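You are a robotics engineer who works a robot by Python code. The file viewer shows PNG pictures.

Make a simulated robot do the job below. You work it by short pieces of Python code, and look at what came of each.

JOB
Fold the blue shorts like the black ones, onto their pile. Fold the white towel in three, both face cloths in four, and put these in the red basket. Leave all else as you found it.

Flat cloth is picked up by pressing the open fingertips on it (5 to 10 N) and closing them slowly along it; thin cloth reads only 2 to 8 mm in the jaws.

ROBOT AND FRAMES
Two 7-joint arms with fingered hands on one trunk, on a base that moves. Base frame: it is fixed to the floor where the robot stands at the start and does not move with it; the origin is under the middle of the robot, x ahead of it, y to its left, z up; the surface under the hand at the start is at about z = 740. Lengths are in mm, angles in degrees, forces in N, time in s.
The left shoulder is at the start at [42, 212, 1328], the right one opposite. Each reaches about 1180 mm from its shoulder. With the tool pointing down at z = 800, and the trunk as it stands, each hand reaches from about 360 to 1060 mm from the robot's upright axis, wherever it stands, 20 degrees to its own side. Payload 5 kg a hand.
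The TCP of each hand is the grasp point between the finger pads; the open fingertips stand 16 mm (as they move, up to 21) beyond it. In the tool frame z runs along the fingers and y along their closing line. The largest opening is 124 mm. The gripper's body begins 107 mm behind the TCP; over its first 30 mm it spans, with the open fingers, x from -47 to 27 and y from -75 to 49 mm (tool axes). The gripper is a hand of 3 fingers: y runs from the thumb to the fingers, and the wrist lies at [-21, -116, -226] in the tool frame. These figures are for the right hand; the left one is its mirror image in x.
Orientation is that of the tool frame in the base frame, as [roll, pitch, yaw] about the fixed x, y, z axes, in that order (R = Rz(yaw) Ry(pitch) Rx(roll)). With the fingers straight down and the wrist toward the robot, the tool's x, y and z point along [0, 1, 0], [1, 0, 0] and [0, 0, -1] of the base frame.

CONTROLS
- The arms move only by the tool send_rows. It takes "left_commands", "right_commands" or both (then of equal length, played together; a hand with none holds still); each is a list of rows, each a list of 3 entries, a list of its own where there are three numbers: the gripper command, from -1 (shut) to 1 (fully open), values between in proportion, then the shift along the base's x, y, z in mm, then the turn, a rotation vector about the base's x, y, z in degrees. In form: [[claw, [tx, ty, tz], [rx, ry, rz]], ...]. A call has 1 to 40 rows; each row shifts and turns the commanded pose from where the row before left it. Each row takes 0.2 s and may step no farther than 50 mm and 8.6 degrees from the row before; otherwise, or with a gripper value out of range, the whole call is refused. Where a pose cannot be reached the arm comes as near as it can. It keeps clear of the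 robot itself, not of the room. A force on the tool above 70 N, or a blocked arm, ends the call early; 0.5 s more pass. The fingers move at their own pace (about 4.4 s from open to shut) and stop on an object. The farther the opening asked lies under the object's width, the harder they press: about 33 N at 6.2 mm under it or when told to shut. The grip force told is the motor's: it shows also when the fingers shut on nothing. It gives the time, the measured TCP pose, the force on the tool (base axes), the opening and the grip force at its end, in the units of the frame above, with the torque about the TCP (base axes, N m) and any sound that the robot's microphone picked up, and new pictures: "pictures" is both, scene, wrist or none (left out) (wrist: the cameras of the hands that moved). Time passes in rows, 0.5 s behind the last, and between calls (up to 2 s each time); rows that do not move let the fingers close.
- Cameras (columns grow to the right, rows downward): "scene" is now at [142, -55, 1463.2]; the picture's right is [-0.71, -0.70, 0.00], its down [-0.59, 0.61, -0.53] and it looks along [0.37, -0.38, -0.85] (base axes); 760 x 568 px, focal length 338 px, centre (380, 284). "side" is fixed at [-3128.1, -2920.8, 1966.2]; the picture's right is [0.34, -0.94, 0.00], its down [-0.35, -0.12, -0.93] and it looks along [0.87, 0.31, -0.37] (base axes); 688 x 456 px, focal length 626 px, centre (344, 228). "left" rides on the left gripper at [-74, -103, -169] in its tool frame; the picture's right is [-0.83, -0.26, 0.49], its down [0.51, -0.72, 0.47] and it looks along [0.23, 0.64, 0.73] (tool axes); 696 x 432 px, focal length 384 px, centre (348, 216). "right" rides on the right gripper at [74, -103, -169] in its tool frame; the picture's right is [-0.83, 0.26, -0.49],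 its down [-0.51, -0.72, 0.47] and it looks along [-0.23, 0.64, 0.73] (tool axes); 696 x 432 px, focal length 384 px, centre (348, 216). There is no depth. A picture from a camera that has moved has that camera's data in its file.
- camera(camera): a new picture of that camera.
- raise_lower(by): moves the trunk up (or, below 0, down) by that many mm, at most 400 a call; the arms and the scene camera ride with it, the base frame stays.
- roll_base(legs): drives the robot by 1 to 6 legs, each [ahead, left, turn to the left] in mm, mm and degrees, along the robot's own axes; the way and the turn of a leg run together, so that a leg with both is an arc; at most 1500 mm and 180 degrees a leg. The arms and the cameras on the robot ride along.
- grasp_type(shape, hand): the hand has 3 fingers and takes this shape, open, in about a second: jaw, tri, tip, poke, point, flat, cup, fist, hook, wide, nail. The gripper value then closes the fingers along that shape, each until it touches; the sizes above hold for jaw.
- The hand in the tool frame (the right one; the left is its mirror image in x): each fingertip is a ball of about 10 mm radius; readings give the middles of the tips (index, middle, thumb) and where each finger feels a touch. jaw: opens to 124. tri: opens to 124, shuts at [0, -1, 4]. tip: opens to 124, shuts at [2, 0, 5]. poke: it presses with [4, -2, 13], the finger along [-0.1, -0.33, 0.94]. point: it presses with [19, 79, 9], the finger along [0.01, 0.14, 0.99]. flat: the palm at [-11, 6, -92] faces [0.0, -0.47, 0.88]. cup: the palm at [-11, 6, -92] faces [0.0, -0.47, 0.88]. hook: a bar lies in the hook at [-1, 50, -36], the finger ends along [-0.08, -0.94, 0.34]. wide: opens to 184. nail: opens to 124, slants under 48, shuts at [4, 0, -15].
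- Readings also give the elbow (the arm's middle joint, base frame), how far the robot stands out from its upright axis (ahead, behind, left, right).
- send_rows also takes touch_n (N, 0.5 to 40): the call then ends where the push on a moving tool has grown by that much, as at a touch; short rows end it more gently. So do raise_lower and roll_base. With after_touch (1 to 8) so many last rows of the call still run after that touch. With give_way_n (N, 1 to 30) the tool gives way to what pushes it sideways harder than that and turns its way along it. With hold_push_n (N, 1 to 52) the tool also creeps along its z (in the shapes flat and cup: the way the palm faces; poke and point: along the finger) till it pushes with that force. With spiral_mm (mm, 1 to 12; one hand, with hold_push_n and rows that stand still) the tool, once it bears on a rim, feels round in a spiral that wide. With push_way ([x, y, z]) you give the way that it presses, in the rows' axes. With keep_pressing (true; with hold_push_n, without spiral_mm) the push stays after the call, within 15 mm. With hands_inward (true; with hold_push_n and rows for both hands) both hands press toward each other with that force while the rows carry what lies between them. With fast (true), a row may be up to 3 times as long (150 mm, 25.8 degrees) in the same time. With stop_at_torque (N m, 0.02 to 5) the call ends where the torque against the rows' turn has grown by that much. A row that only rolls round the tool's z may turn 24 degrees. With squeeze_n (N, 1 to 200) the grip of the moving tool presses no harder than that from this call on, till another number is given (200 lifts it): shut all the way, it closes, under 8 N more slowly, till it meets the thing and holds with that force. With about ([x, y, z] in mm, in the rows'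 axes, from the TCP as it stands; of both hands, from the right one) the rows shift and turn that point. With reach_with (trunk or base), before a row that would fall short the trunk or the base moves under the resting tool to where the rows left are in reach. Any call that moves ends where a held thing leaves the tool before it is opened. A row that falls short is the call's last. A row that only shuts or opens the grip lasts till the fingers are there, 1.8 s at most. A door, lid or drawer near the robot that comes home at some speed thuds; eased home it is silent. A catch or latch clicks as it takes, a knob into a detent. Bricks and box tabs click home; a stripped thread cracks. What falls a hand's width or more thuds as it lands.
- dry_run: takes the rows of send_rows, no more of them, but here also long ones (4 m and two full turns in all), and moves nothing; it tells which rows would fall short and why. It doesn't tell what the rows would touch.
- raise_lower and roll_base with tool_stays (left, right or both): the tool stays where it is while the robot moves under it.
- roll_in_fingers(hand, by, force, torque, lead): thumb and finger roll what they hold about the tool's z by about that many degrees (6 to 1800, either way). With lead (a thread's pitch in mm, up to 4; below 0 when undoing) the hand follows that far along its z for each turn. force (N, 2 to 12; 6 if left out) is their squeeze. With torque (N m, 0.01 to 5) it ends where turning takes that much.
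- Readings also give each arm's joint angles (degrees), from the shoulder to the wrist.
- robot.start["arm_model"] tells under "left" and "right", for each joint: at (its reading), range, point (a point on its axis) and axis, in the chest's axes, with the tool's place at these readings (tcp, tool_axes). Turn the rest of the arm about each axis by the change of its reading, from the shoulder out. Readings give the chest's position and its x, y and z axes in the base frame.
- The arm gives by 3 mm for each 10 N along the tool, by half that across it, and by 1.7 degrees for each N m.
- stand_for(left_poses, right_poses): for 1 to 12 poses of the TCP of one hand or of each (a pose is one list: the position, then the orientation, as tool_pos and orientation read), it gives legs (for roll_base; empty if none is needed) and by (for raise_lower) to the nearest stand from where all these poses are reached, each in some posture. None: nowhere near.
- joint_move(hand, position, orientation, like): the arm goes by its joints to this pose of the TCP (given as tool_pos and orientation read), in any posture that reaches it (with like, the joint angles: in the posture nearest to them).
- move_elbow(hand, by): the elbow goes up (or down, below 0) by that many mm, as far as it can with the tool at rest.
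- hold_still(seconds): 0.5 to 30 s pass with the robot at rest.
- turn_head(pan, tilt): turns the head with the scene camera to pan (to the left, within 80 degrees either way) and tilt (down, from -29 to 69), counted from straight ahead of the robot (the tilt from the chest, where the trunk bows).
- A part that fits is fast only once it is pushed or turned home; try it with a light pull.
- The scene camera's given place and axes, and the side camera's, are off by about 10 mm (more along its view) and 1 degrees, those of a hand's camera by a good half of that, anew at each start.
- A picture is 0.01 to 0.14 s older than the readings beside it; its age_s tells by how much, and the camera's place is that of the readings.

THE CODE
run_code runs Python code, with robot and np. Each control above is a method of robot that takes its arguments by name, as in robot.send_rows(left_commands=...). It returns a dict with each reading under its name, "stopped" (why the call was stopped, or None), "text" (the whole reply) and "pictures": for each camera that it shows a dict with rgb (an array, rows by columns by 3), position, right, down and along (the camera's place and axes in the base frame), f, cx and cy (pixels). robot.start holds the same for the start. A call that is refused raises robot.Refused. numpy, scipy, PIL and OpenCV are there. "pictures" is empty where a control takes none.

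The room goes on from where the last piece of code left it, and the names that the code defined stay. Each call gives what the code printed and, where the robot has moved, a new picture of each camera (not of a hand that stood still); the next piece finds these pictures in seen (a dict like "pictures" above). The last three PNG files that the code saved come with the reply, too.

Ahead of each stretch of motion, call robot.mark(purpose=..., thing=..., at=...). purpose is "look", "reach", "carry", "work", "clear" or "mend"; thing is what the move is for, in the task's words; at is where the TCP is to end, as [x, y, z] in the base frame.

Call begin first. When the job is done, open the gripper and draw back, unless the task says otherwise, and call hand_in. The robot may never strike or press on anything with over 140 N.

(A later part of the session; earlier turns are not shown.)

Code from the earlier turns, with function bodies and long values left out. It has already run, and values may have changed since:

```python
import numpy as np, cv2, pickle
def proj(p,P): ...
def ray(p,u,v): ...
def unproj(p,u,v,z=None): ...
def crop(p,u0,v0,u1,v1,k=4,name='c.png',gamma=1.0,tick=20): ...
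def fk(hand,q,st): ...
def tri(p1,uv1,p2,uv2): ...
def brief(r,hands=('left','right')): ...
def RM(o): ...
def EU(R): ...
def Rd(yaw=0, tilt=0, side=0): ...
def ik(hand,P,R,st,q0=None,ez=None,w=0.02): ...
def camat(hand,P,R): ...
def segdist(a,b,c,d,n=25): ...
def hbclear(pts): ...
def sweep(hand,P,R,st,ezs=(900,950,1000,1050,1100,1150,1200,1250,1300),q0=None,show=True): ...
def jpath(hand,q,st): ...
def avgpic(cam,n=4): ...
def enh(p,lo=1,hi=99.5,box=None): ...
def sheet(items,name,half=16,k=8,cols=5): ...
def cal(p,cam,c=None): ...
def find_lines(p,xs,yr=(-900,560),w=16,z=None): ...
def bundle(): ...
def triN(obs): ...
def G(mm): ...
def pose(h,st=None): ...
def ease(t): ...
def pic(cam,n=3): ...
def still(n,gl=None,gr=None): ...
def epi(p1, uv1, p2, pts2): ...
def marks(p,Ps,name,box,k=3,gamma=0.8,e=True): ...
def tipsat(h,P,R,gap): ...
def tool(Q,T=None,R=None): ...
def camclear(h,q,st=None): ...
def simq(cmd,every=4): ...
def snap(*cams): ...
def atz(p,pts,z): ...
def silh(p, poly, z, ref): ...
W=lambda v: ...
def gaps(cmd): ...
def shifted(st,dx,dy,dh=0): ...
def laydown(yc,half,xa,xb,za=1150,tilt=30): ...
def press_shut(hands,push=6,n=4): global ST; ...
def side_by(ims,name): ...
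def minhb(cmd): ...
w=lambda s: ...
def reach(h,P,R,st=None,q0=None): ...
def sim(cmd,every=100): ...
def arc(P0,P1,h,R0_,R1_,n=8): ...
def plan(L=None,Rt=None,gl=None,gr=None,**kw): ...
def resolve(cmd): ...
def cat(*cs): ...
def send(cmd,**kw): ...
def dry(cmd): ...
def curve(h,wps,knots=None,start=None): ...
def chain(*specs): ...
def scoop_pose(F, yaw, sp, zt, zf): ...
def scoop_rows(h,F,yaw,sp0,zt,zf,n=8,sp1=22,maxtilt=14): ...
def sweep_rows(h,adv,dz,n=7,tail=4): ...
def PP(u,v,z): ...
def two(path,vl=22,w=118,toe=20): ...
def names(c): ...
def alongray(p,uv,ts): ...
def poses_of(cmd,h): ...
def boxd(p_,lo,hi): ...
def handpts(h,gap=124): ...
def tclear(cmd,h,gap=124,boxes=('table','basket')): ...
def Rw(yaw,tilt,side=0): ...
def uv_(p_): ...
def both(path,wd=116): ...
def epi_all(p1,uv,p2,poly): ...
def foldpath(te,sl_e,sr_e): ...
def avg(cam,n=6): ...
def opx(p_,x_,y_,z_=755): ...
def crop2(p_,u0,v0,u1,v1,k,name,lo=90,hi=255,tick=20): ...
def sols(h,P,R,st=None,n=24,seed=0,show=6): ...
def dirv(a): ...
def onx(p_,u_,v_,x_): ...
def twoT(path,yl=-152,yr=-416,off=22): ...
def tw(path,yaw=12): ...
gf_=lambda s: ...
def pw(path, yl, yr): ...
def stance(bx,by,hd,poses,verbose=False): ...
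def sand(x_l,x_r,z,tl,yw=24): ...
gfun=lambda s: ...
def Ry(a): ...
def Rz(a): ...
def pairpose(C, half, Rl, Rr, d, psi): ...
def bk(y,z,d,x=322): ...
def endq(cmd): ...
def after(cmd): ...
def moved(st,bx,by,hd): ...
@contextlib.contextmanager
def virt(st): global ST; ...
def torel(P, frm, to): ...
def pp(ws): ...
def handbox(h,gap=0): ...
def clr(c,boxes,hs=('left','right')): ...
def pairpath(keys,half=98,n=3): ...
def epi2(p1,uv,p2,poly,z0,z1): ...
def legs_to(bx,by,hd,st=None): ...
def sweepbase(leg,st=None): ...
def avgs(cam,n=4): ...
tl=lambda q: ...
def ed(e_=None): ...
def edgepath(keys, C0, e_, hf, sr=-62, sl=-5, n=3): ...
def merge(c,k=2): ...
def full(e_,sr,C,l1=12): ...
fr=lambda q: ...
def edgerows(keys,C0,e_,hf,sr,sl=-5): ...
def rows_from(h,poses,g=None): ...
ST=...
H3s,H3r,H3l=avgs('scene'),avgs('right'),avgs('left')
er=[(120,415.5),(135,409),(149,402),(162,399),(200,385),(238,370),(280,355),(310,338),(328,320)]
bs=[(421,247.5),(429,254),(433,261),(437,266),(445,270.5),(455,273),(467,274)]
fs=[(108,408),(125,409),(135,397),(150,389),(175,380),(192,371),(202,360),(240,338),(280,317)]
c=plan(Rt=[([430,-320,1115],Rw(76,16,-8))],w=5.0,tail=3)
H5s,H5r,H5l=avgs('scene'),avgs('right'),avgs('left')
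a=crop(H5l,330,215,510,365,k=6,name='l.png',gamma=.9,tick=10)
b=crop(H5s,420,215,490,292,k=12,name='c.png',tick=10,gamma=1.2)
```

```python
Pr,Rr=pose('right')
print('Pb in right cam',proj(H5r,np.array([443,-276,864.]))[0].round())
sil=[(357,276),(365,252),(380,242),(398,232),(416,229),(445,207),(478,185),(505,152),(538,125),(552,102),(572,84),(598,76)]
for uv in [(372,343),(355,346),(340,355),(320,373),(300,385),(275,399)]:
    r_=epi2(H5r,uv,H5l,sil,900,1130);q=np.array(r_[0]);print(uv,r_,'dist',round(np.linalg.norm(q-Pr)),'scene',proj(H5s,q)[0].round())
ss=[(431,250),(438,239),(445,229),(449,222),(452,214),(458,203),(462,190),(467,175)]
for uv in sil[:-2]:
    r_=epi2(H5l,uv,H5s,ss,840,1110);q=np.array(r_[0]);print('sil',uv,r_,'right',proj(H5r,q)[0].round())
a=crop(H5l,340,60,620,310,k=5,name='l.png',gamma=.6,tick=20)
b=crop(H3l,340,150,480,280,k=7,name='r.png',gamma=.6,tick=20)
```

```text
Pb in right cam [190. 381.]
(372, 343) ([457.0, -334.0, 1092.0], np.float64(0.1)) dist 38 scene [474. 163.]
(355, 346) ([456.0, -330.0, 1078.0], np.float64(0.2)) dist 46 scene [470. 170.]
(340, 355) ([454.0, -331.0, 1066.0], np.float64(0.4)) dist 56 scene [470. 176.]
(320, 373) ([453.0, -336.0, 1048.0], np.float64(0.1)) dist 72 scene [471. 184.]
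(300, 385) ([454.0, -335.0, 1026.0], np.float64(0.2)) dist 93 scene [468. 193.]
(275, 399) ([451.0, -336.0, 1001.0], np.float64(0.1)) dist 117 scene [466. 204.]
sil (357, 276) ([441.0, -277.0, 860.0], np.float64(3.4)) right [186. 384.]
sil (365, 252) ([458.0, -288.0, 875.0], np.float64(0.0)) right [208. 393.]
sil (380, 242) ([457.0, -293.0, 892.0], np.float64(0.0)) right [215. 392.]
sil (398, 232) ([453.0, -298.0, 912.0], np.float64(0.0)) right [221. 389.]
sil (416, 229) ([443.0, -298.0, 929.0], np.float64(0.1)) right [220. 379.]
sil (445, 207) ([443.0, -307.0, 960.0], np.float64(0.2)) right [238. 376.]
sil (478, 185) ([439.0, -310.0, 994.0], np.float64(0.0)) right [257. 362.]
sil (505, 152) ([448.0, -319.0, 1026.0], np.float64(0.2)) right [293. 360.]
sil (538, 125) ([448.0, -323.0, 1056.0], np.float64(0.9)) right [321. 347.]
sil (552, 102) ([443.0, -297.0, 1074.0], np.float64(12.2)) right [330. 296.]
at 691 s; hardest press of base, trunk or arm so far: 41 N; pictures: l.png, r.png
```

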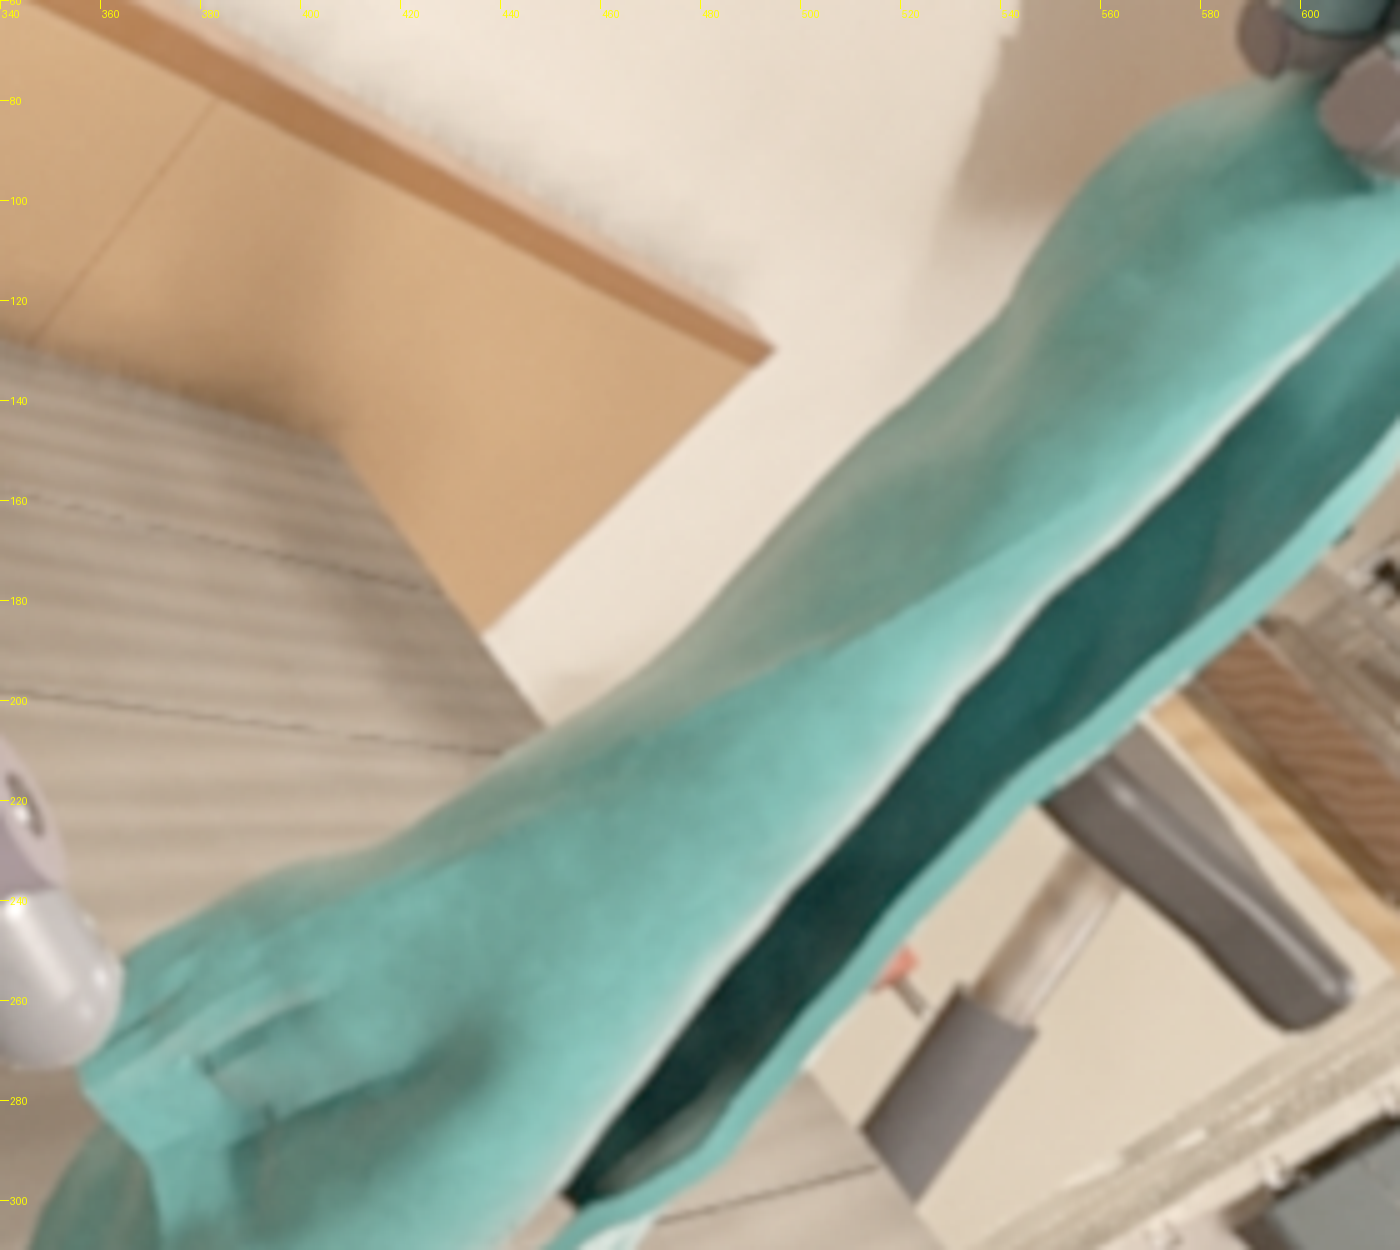

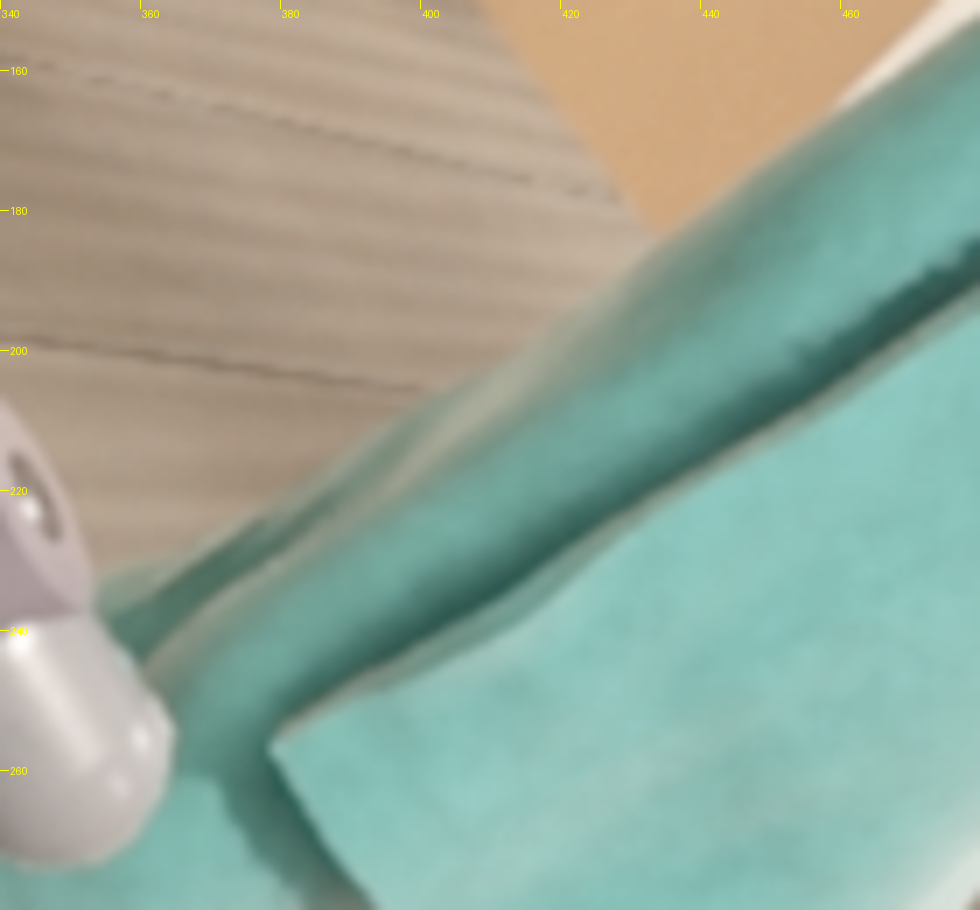

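```python
eo=[(449,313),(460,304),(484,291),(512,256),(547,221),(587,191),(622,151),(640,118)]
ei=np.array([(447,310),(457,301),(480,288),(508,253),(543,217),(583,187),(617,148)],float)
fs=np.array([(428,322),(440,309),(452,295),(485,252),(512,222),(545,180),(600,125)],float)
es=[(446,264.5),(449,259),(454,248),(459,235),(464,223),(472,208),(479,196),(484,186)]
EDGE=[]
for uv in es[:-1]:
    q,e=epi2(H5s,uv,H5l,eo,880,1100);q=np.array(q);EDGE.append(q)
    dep=(q-H5l['position'])@H5l['along']
    def at(poly):
        best=None
        for a,b in zip(poly[:-1],poly[1:]):
            for t in np.linspace(0,1,30):
                r=ray(H5l,*(a+(b-a)*t));p_=H5l['position']+r*(q[1]-H5l['position'][1])/r[1]
                if best is None or abs(p_[2]-q[2])<abs(best[2]-q[2]):best=p_
        return best
    print(q,e,'inner face x',at(ei).round(1),'fold x',at(fs).round(1))
for uv in [(455,266),(465,267),(476,268)]:
    print('bottom',[unproj(H5s,*uv,z).round().tolist() for z in (895,905)])
print('fold left silhouette',[unproj(H5s,*uv,z).round().tolist() for uv,z in (((440,258),895),((443,245),930),((446,232),965))])
```

```text
[ 366. -297.  908.] 3.0 inner face x [ 370.7 -297.   910.6] fold x [ 375.2 -297.   907.8]
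[ 369. -302.  923.] 0.1 inner face x [ 372.3 -302.   923.1] fold x [ 379.7 -302.   923.1]
[ 371. -307.  956.] 0.3 inner face x [ 374.3 -307.   956.2] fold x [ 389.4 -307.   956.3]
[ 378. -313.  985.] 0.3 inner face x [ 382.  -313.   984.7] fold x [ 396.4 -313.   984.7]
[ 383. -319. 1012.] 0.1 inner face x [ 387.5 -319.  1012.2] fold x [ 403.8 -319.  1011.4]
[ 385. -327. 1048.] 0.3 inner face x [ 388.9 -327.  1047.4] fold x [ 412.6 -327.  1047.2]
[ 392. -336. 1070.] 0.1 inner face x [ 395.5 -336.  1069.4] fold x [ 417.6 -336.  1070.6]
bottom [[373.0, -320.0, 895.0], [364.0, -317.0, 905.0]]
bottom [[369.0, -341.0, 895.0], [361.0, -338.0, 905.0]]
bottom [[366.0, -364.0, 895.0], [358.0, -361.0, 905.0]]
fold left silhouette [[396.0, -290.0, 895.0], [403.0, -292.0, 930.0], [407.0, -294.0, 965.0]]
at 691 s; hardest press of base, trunk or arm so far: 41 N; pictures: none, as the robot has not moved
```

```python
c=plan(Rt=[([430,-320,1115],Rw(63,16,-8)),([430,-320,1115],Rw(51,16,-8))],L=[([380,-205,1000],Rw(-8,0,-76)),([381,-268,1045],Rw(0,0,-82))],gl=G(44),v=20,w=4,tail=2,knots=[0,.5,1])
if sim(c,4) and dry(c):
    robot.mark(purpose='reach',thing='teal face cloth',at=[381,-268,1045])
    send(c)
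    H6s,H6r,H6l=avgs('scene'),avgs('right'),avgs('left')
    crop(H6l,200,60,696,432,k=3,name='l.png',gamma=.7)
    crop(H6s,390,150,510,300,k=7,name='c.png',tick=10,gamma=1.0)
    crop(H6r,60,200,400,432,k=4,name='r.png',gamma=1.0)
```

```text
left 3 [ 381. -184.  980.] [ 55.  46. -59. 106. 100. -17.  33.] elb [   5.  376. 1056.]
   right 3 [ 430. -320. 1115.] [ 73.  55. -47. 109.  90. -56. -27.] elb [  27. -747. 1175.]
   left 7 [ 380. -242. 1029.] [ 45.  36. -45. 111.  59. -21.  70.] elb [-19. 311. 978.]
   right 7 [ 430. -320. 1115.] [ 72.  56. -48. 114.  76. -54.  -8.] elb [  18. -753. 1177.]
   left 11 [ 381. -268. 1045.] [ 40.  29. -40. 113.  48. -26.  76.] elb [-34. 263. 939.]
   right 11 [ 430. -320. 1115.] [ 72.  56. -48. 116.  69. -54.  -1.] elb [  17. -753. 1175.]
   left 12 [ 381. -268. 1045.] [ 40.  29. -40. 113.  48. -26.  76.] elb [-34. 263. 939.]
   right 12 [ 430. -320. 1115.] [ 72.  56. -48. 116.  69. -54.  -1.] elb [  17. -753. 1175.]
  rows 13 {'err': 0, 'hb': 258, 'arms': 56, 'cam': 56, 'low': 141}
13 rows: every row is in reach
t 693.9 stopped: None | base [-271.0, -161.4, -0.2] chest [-246.7, -157.5, 1332.8]
  left pos [380.5, -268.0, 1045.3] ori [179.4, 82.2, 89.3] F [0.1, 1.0, -0.2] gap 44.0 gf 0.1 elb [-28.0, 273.9, 949.9] q [41.8, 30.4, -42.3, 112.7, 46.8, -23.6, 78.8]
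  right pos [430.0, -320.0, 1115.0] ori [163.5, 7.9, 138.9] F [-0.1, 0.1, -0.2] gap 0.0 gf 33.1 elb [15.1, -754.2, 1176.1] q [71.5, 56.4, -48.3, 116.3, 69.4, -53.9, -0.9]
  > left joints allow a turn about the tool's z of: [360.0, -130.0]
  > right joints allow a turn about the tool's z of: [150.0, -180.0]
  > hardest press of base, trunk or arm so far: 41 N
  > stops so far: 1
at 694 s; hardest press of base, trunk or arm so far: 41 N; pictures: scene, right, left, side, l.png, c.png, r.png
```

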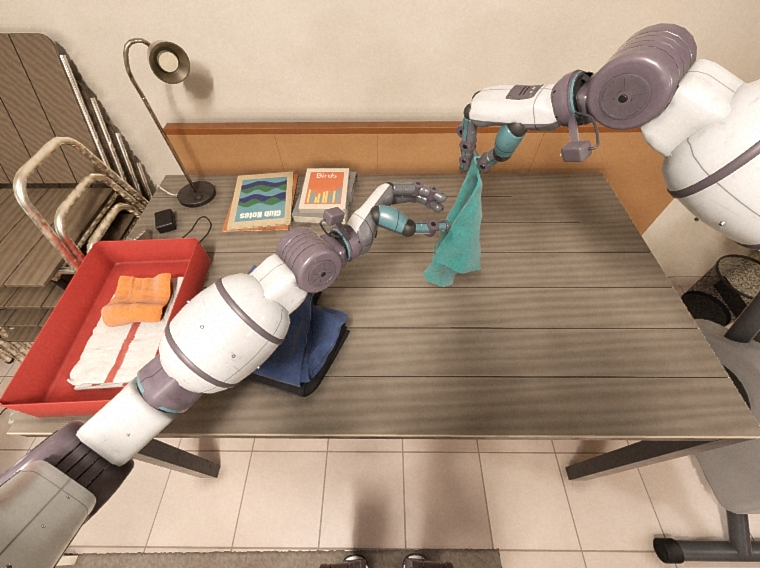

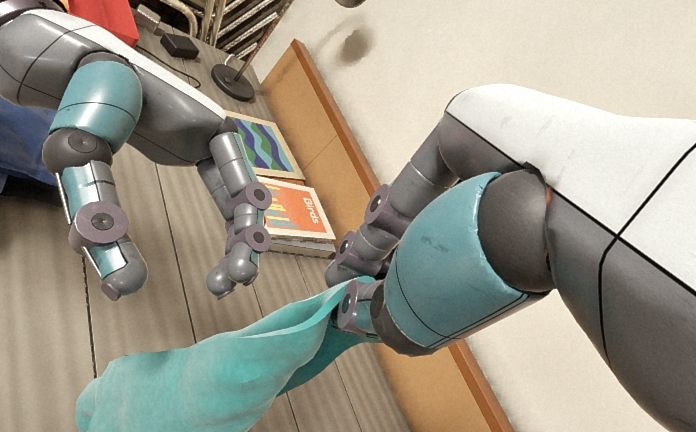

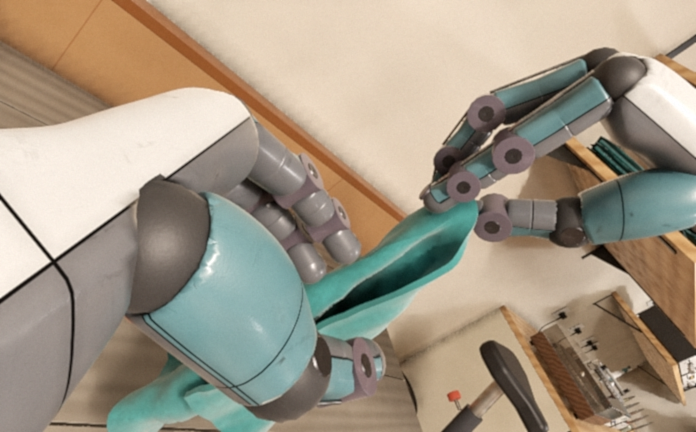

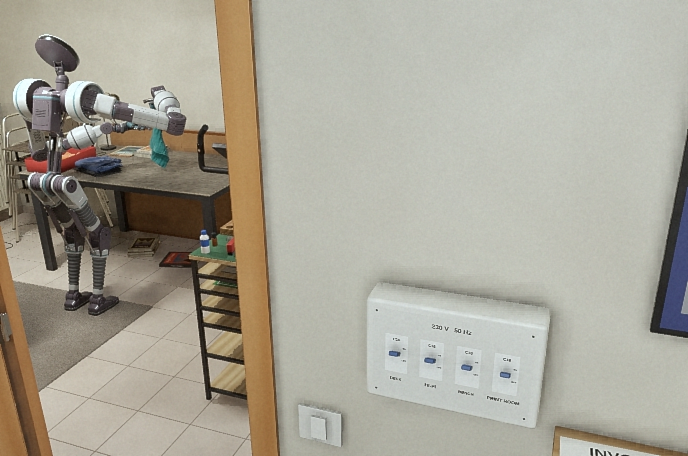

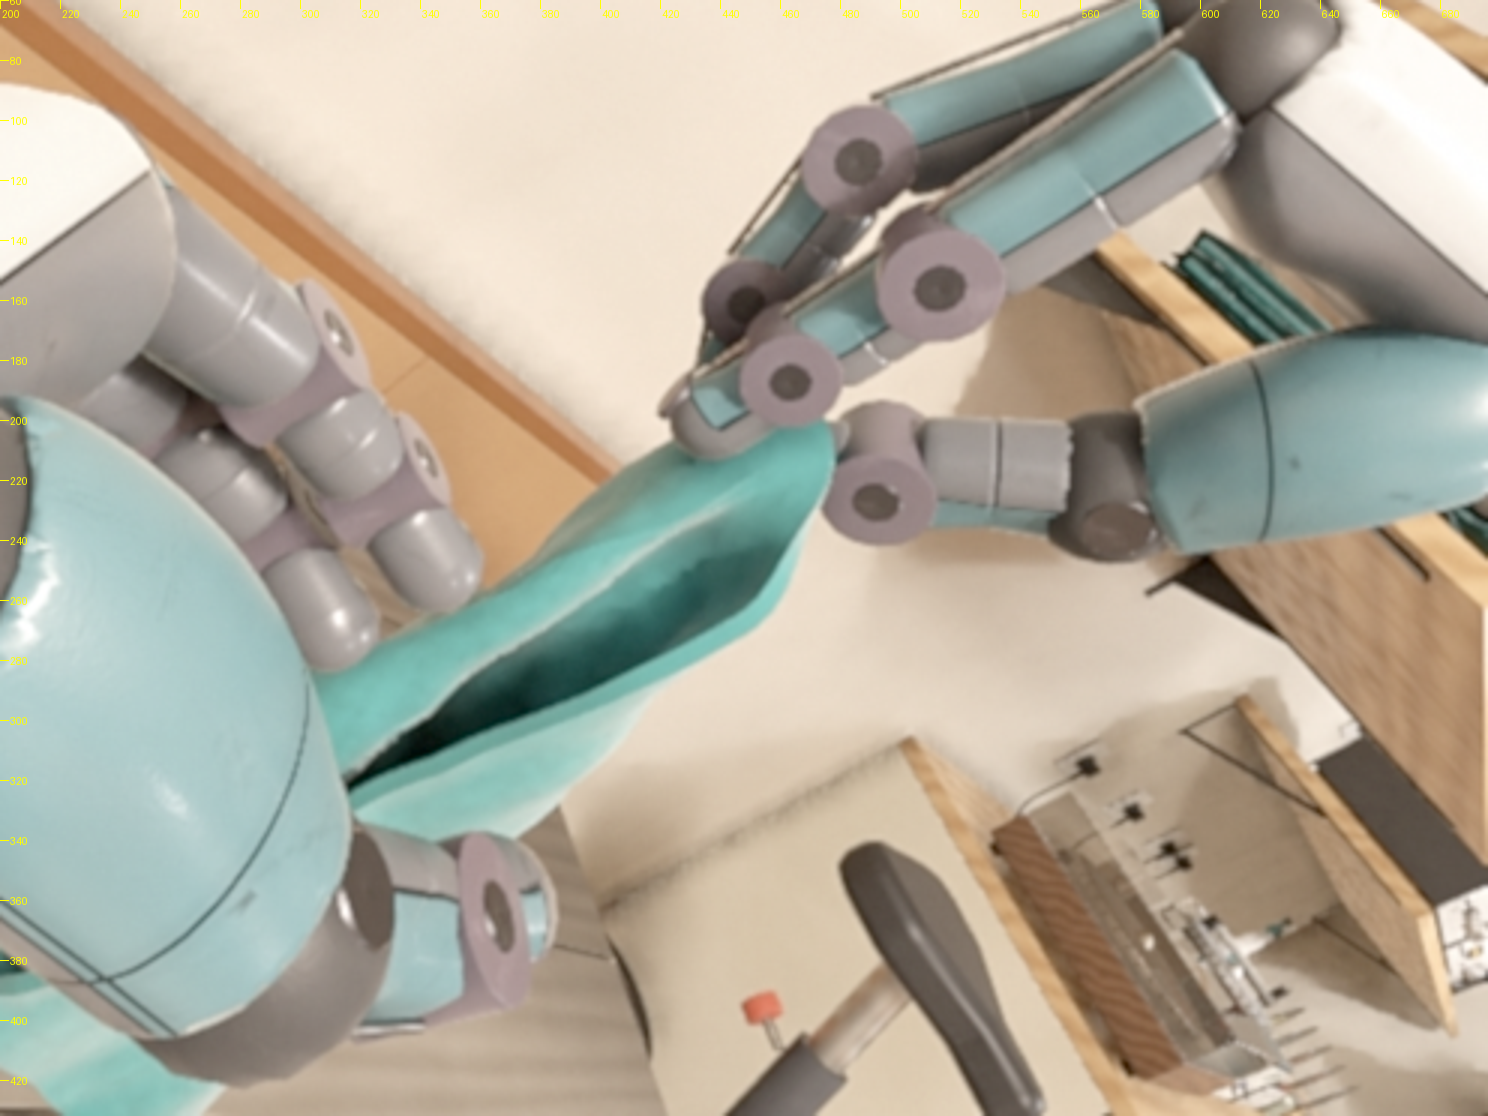

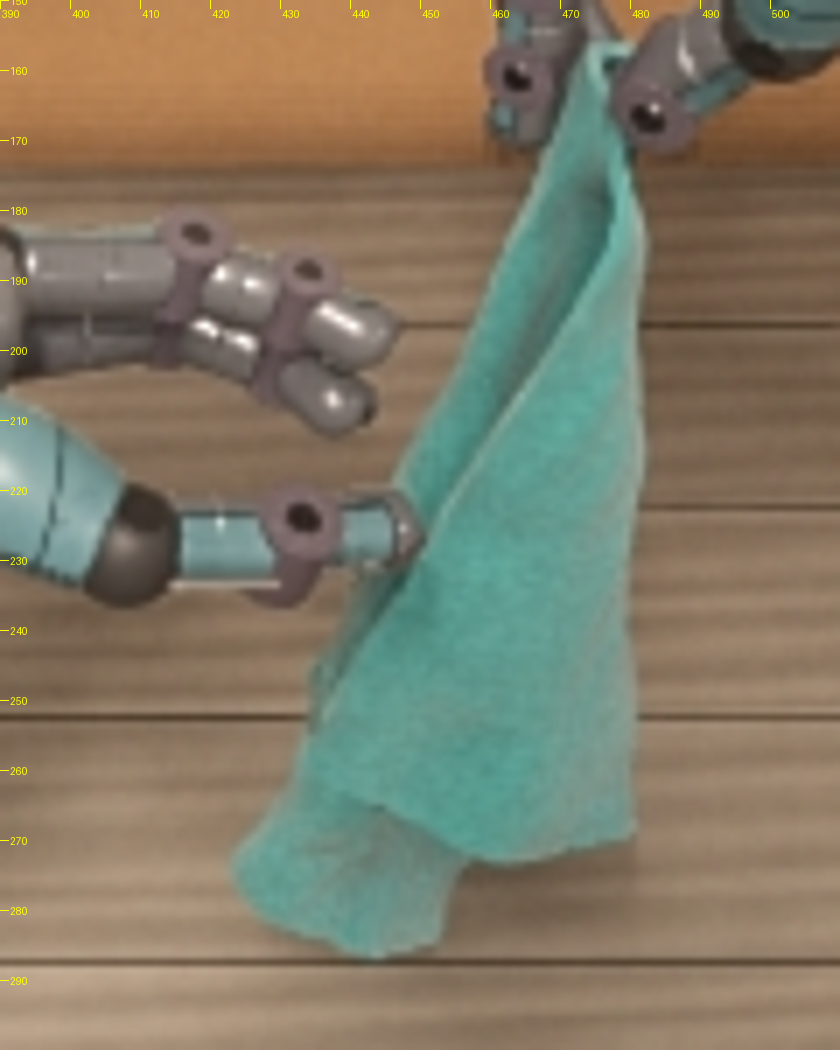

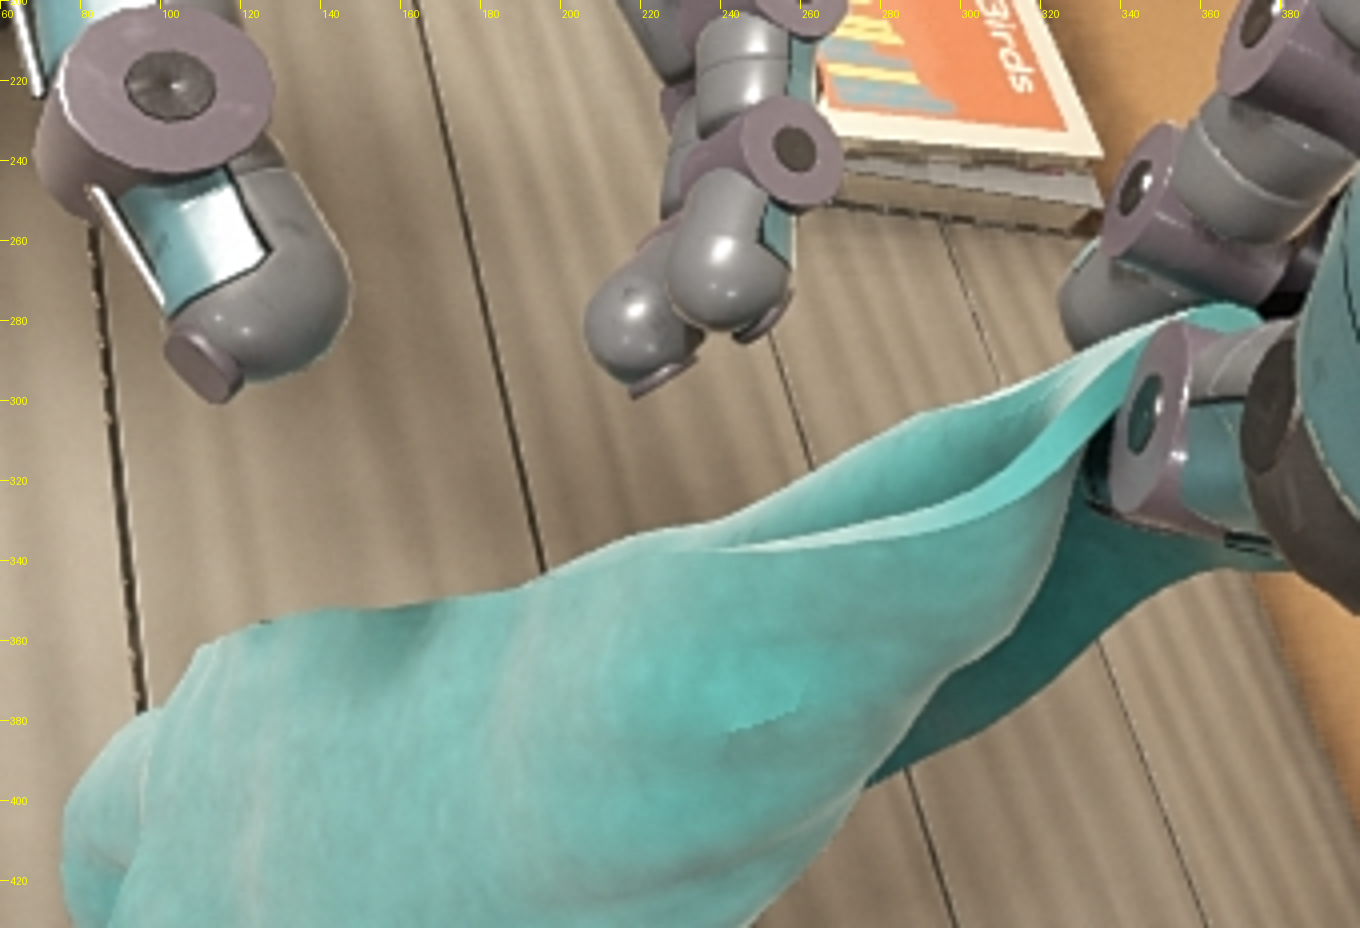

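```python
import inspect
I0s,I0l,I0r=avgs('scene'),avgs('left'),avgs('right')
brief(ST)
crop(I0s,340,100,560,340,k=4,name='a.png',gamma=0.8)
crop(I0l,0,0,696,432,k=2,name='b.png',gamma=0.8,tick=40)
crop(I0r,0,0,696,432,k=2,name='c.png',gamma=0.8,tick=40)
```

```text
t 693.9 stopped: None | base [-271.0, -161.4, -0.2] chest [-246.7, -157.5, 1332.8]
  left pos [380.5, -268.0, 1045.3] ori [179.4, 82.2, 89.3] F [0.1, 1.0, -0.2] gap 44.0 gf 0.1 elb [-28.0, 273.9, 949.9] q [41.8, 30.4, -42.3, 112.7, 46.8, -23.6, 78.8]
  right pos [430.0, -320.0, 1115.0] ori [163.5, 7.9, 138.9] F [-0.1, 0.1, -0.2] gap 0.0 gf 33.1 elb [15.1, -754.2, 1176.1] q [71.5, 56.4, -48.3, 116.3, 69.4, -53.9, -0.9]
  > left joints allow a turn about the tool's z of: [360.0, -130.0]
  > right joints allow a turn about the tool's z of: [150.0, -180.0]
  > hardest press of base, trunk or arm so far: 41 N
  > stops so far: 1
at 694 s; hardest press of base, trunk or arm so far: 41 N; pictures: a.png, b.png, c.png
```

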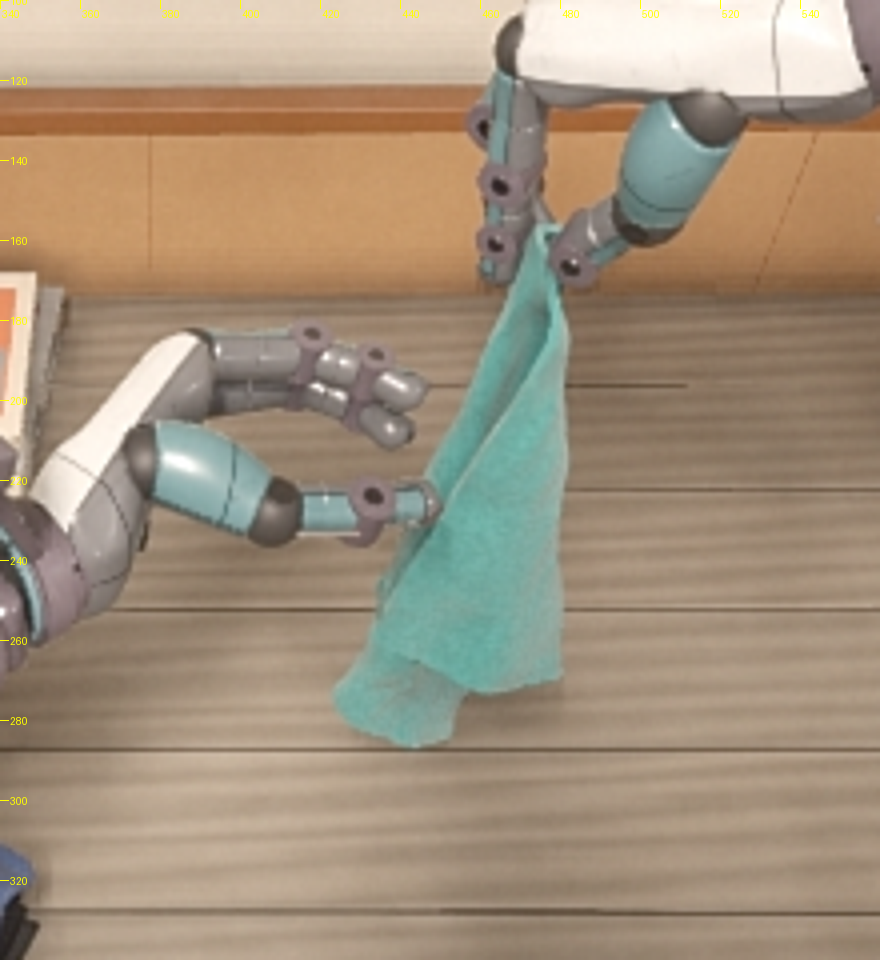

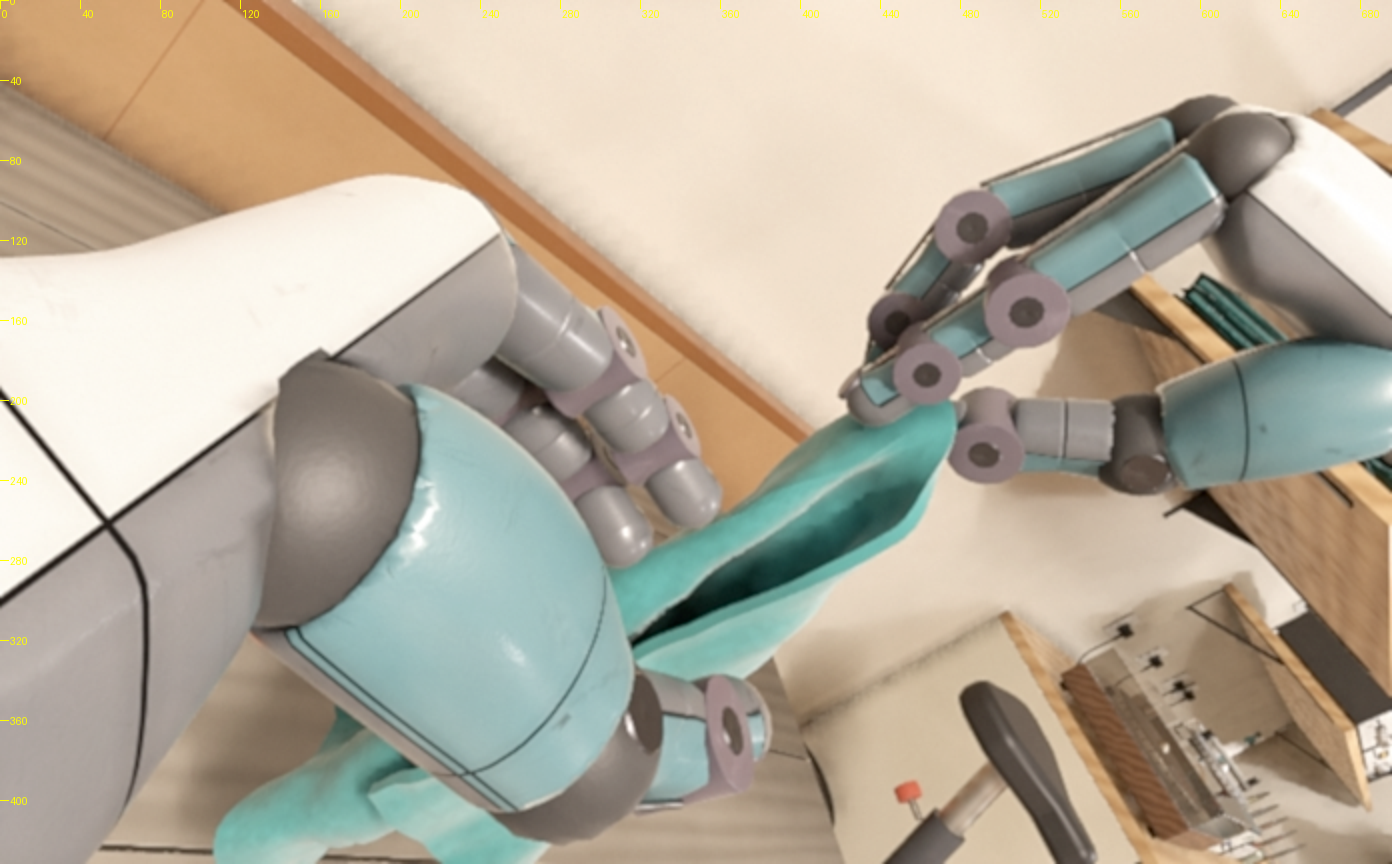

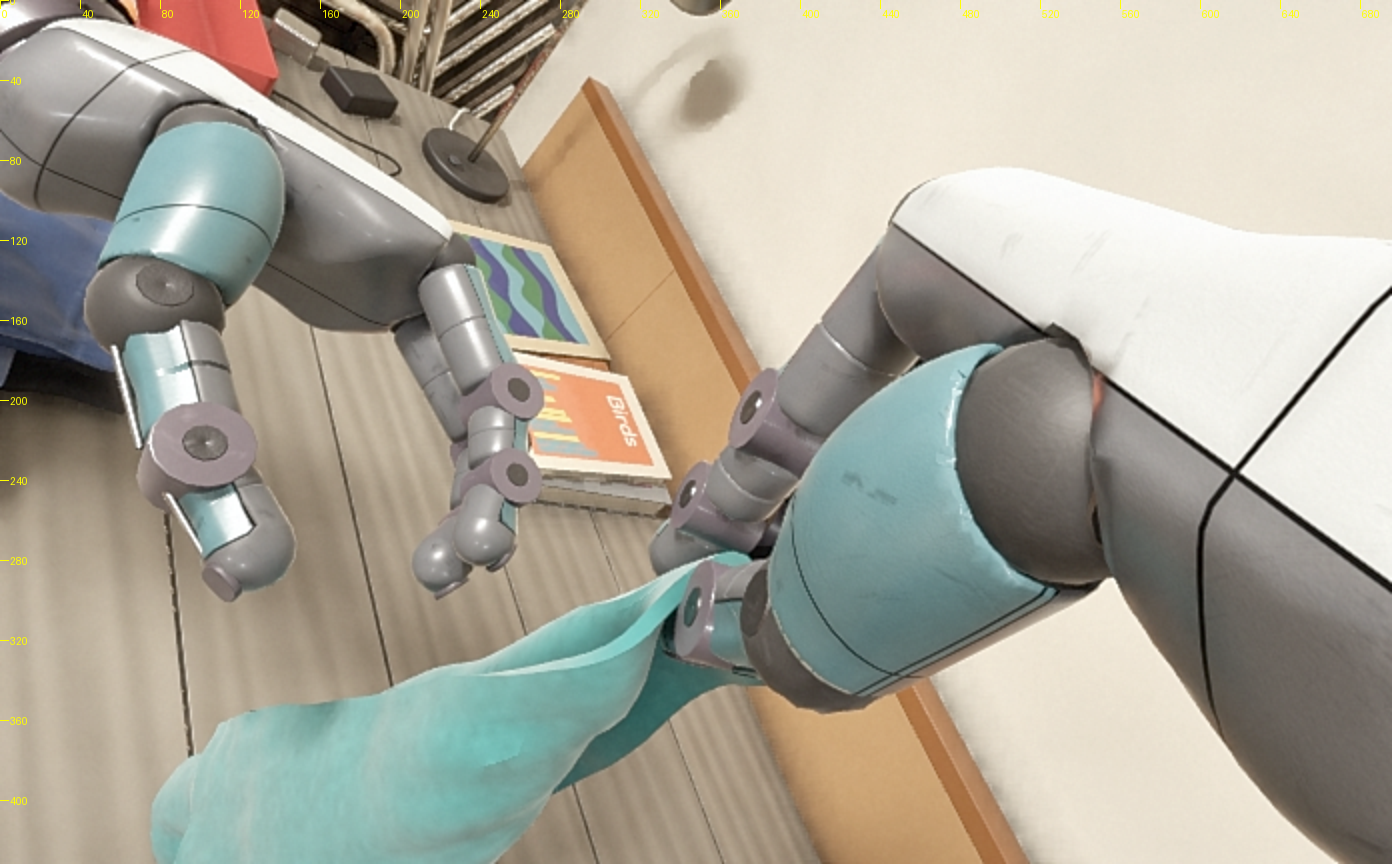

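```python
le=[(300,333),(317,325),(360,305),(410,285),(450,265),(470,225)]
re_=[(110,361),(190,346),(240,337),(295,329),(325,305)]
for uv in [(435,256),(442,241),(451,226),(461,210),(471,195),(477,185)]:
    print(uv,epi2(I0s,uv,I0l,le,880,1130),epi2(I0s,uv,I0r,re_,880,1130))
for uv in le[1:]:
    print(uv,epi2(I0l,uv,I0r,re_,950,1130), epi2(I0l,uv,I0s,[(435,256),(442,241),(451,226),(461,210),(471,195),(477,185),(477,172)],950,1130))
print(I0l['position'],I0r['position'],I0s['position'])
print([t.round() for t in tipsat('left',*pose('left'),44)])
print([proj(I0l,t)[0].round() for t in tipsat('left',*pose('left'),44)])
print([proj(I0r,t)[0].round() for t in tipsat('left',*pose('left'),44)])
print([proj(I0s,t)[0].round() for t in tipsat('left',*pose('left'),44)])
crop(I0r,60,260,380,432,k=4,name='a.png',gamma=1.3)
crop(I0l,290,180,500,370,k=5,name='b.png',gamma=0.8)
crop(I0l,90,330,300,432,k=5,name='c.png',gamma=1.0)
```

```text
(435, 256) ([359.0, -269.0, 946.0], np.float64(110.7)) ([376.0, -273.0, 926.0], np.float64(1.0))
(442, 241) ([371.0, -280.0, 976.0], np.float64(48.3)) ([385.0, -284.0, 962.0], np.float64(0.1))
(451, 226) ([392.0, -298.0, 996.0], np.float64(0.1)) ([388.0, -296.0, 1000.0], np.float64(0.2))
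(461, 210) ([393.0, -310.0, 1036.0], np.float64(0.2)) ([390.0, -309.0, 1039.0], np.float64(0.0))
(471, 195) ([393.0, -322.0, 1072.0], np.float64(0.0)) ([391.0, -321.0, 1073.0], np.float64(0.2))
(477, 185) ([394.0, -328.0, 1092.0], np.float64(0.2)) ([393.0, -328.0, 1092.0], np.float64(0.1))
(317, 325) ([392.0, -298.0, 1004.0], np.float64(0.5)) ([393.0, -300.0, 1002.0], np.float64(0.0))
(360, 305) ([392.0, -307.0, 1034.0], np.float64(0.5)) ([393.0, -309.0, 1032.0], np.float64(0.1))
(410, 285) ([391.0, -318.0, 1066.0], np.float64(1.3)) ([392.0, -319.0, 1066.0], np.float64(0.0))
(450, 265) ([394.0, -328.0, 1092.0], np.float64(0.3)) ([394.0, -328.0, 1092.0], np.float64(0.0))
(470, 225) ([407.0, -322.0, 1116.0], np.float64(14.0)) ([407.0, -322.0, 1116.0], np.float64(3.6))
[ 277.70078778 -110.56241875 1140.20613013] [ 263.38678716 -373.50527207 1233.1250542 ] [ -91.89716984 -153.6545121  1467.31893298]
[array([ 412., -273., 1054.]), array([ 413., -271., 1029.]), array([ 348., -271., 1045.])]
[array([343., 245.]), array([310., 266.]), array([360., 354.])]
[array([247., 271.]), array([227., 287.]), array([134., 279.])]
[array([441., 196.]), array([438., 207.]), array([444., 224.])]
at 694 s; hardest press of base, trunk or arm so far: 41 N; pictures: a.png, b.png, c.png
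```

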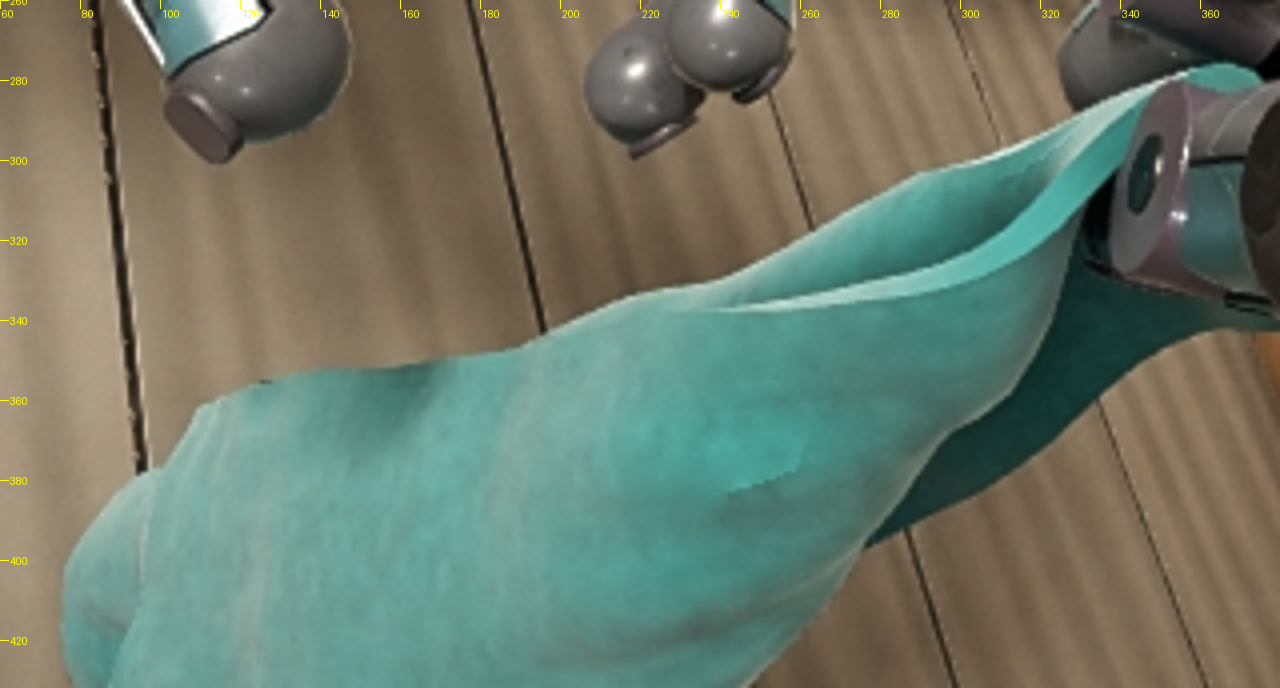

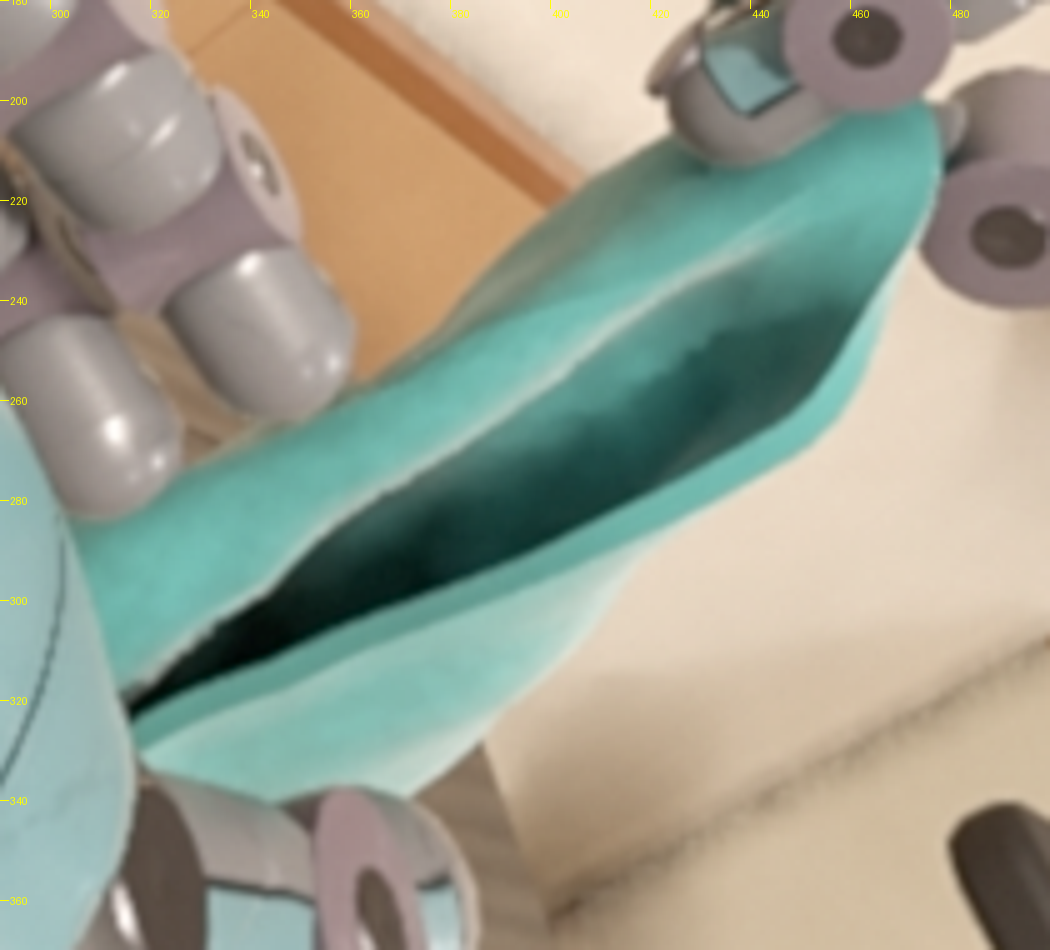

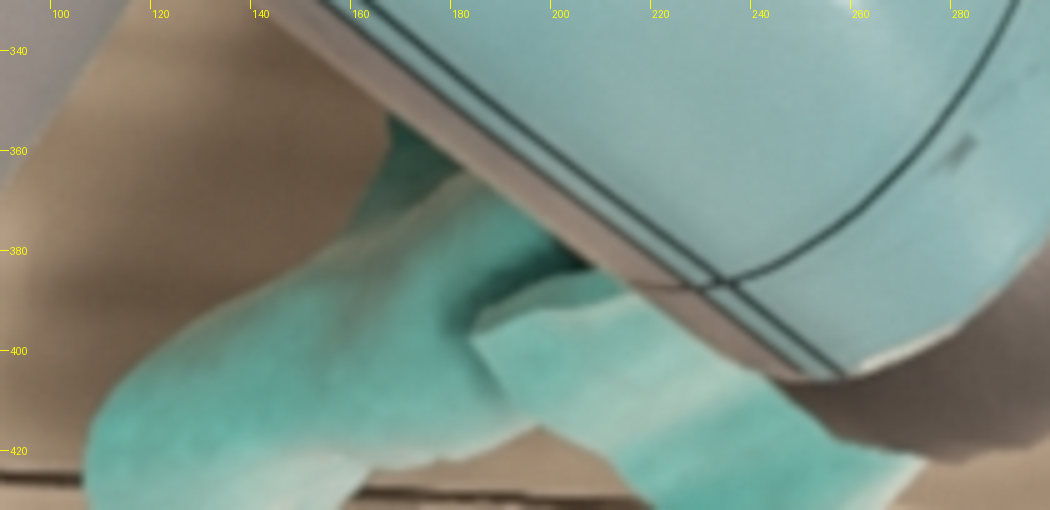

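```python
print(triN([(I0l,(184,397)),(I0r,(109,361))]))
print(triN([(I0l,(184,397)),(I0r,(109,361)),(I0s,(434,256))]))
Pa=triN([(I0l,(184,397)),(I0r,(109,361))])[0]
print(proj(I0s,Pa)[0])
# fold ridge behind the slot
rs=[(193,344),(215,334),(240,330),(265,317),(290,304),(310,299)]
for uv in [(316,317),(345,296),(362,280),(400,256),(425,240)]:
    print(uv,epi2(I0l,uv,I0r,rs,950,1130))
# flap bottom edge
for uv in [(440,263),(450,268),(458,272),(470,272),(479,268)]:
    print(uv,epi2(I0s,uv,I0r,[(109,361),(98,380),(94,405),(88,430)],850,1000))
crop(I0s,410,220,500,300,k=10,name='a.png',gamma=1.3,tick=10)
```

```text
(array([ 381.4, -267. ,  910.2]), [[-0.1, 0.6], [0.5, -0.2]])
(array([ 381.4, -269. ,  914.1]), [[6.4, -1.7], [2.8, 0.3], [-1.8, 1.6]])
[431.03435599 258.81501876]
(316, 317) ([396.0, -297.0, 1006.0], np.float64(0.2))
(345, 296) ([400.0, -301.0, 1028.0], np.float64(0.7))
(362, 280) ([406.0, -305.0, 1042.0], np.float64(0.2))
(400, 256) ([408.0, -310.0, 1070.0], np.float64(1.1))
(425, 240) ([409.0, -312.0, 1089.0], np.float64(0.4))
(440, 263) ([371.0, -286.0, 908.0], np.float64(0.0))
(450, 268) ([367.0, -308.0, 895.0], np.float64(1.0))
(458, 272) ([359.0, -325.0, 891.0], np.float64(36.0))
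(470, 272) ([348.0, -347.0, 904.0], np.float64(76.8))
(479, 268) ([340.0, -359.0, 927.0], np.float64(99.8))
at 694 s; hardest press of base, trunk or arm so far: 41 N; pictures: a.png
```

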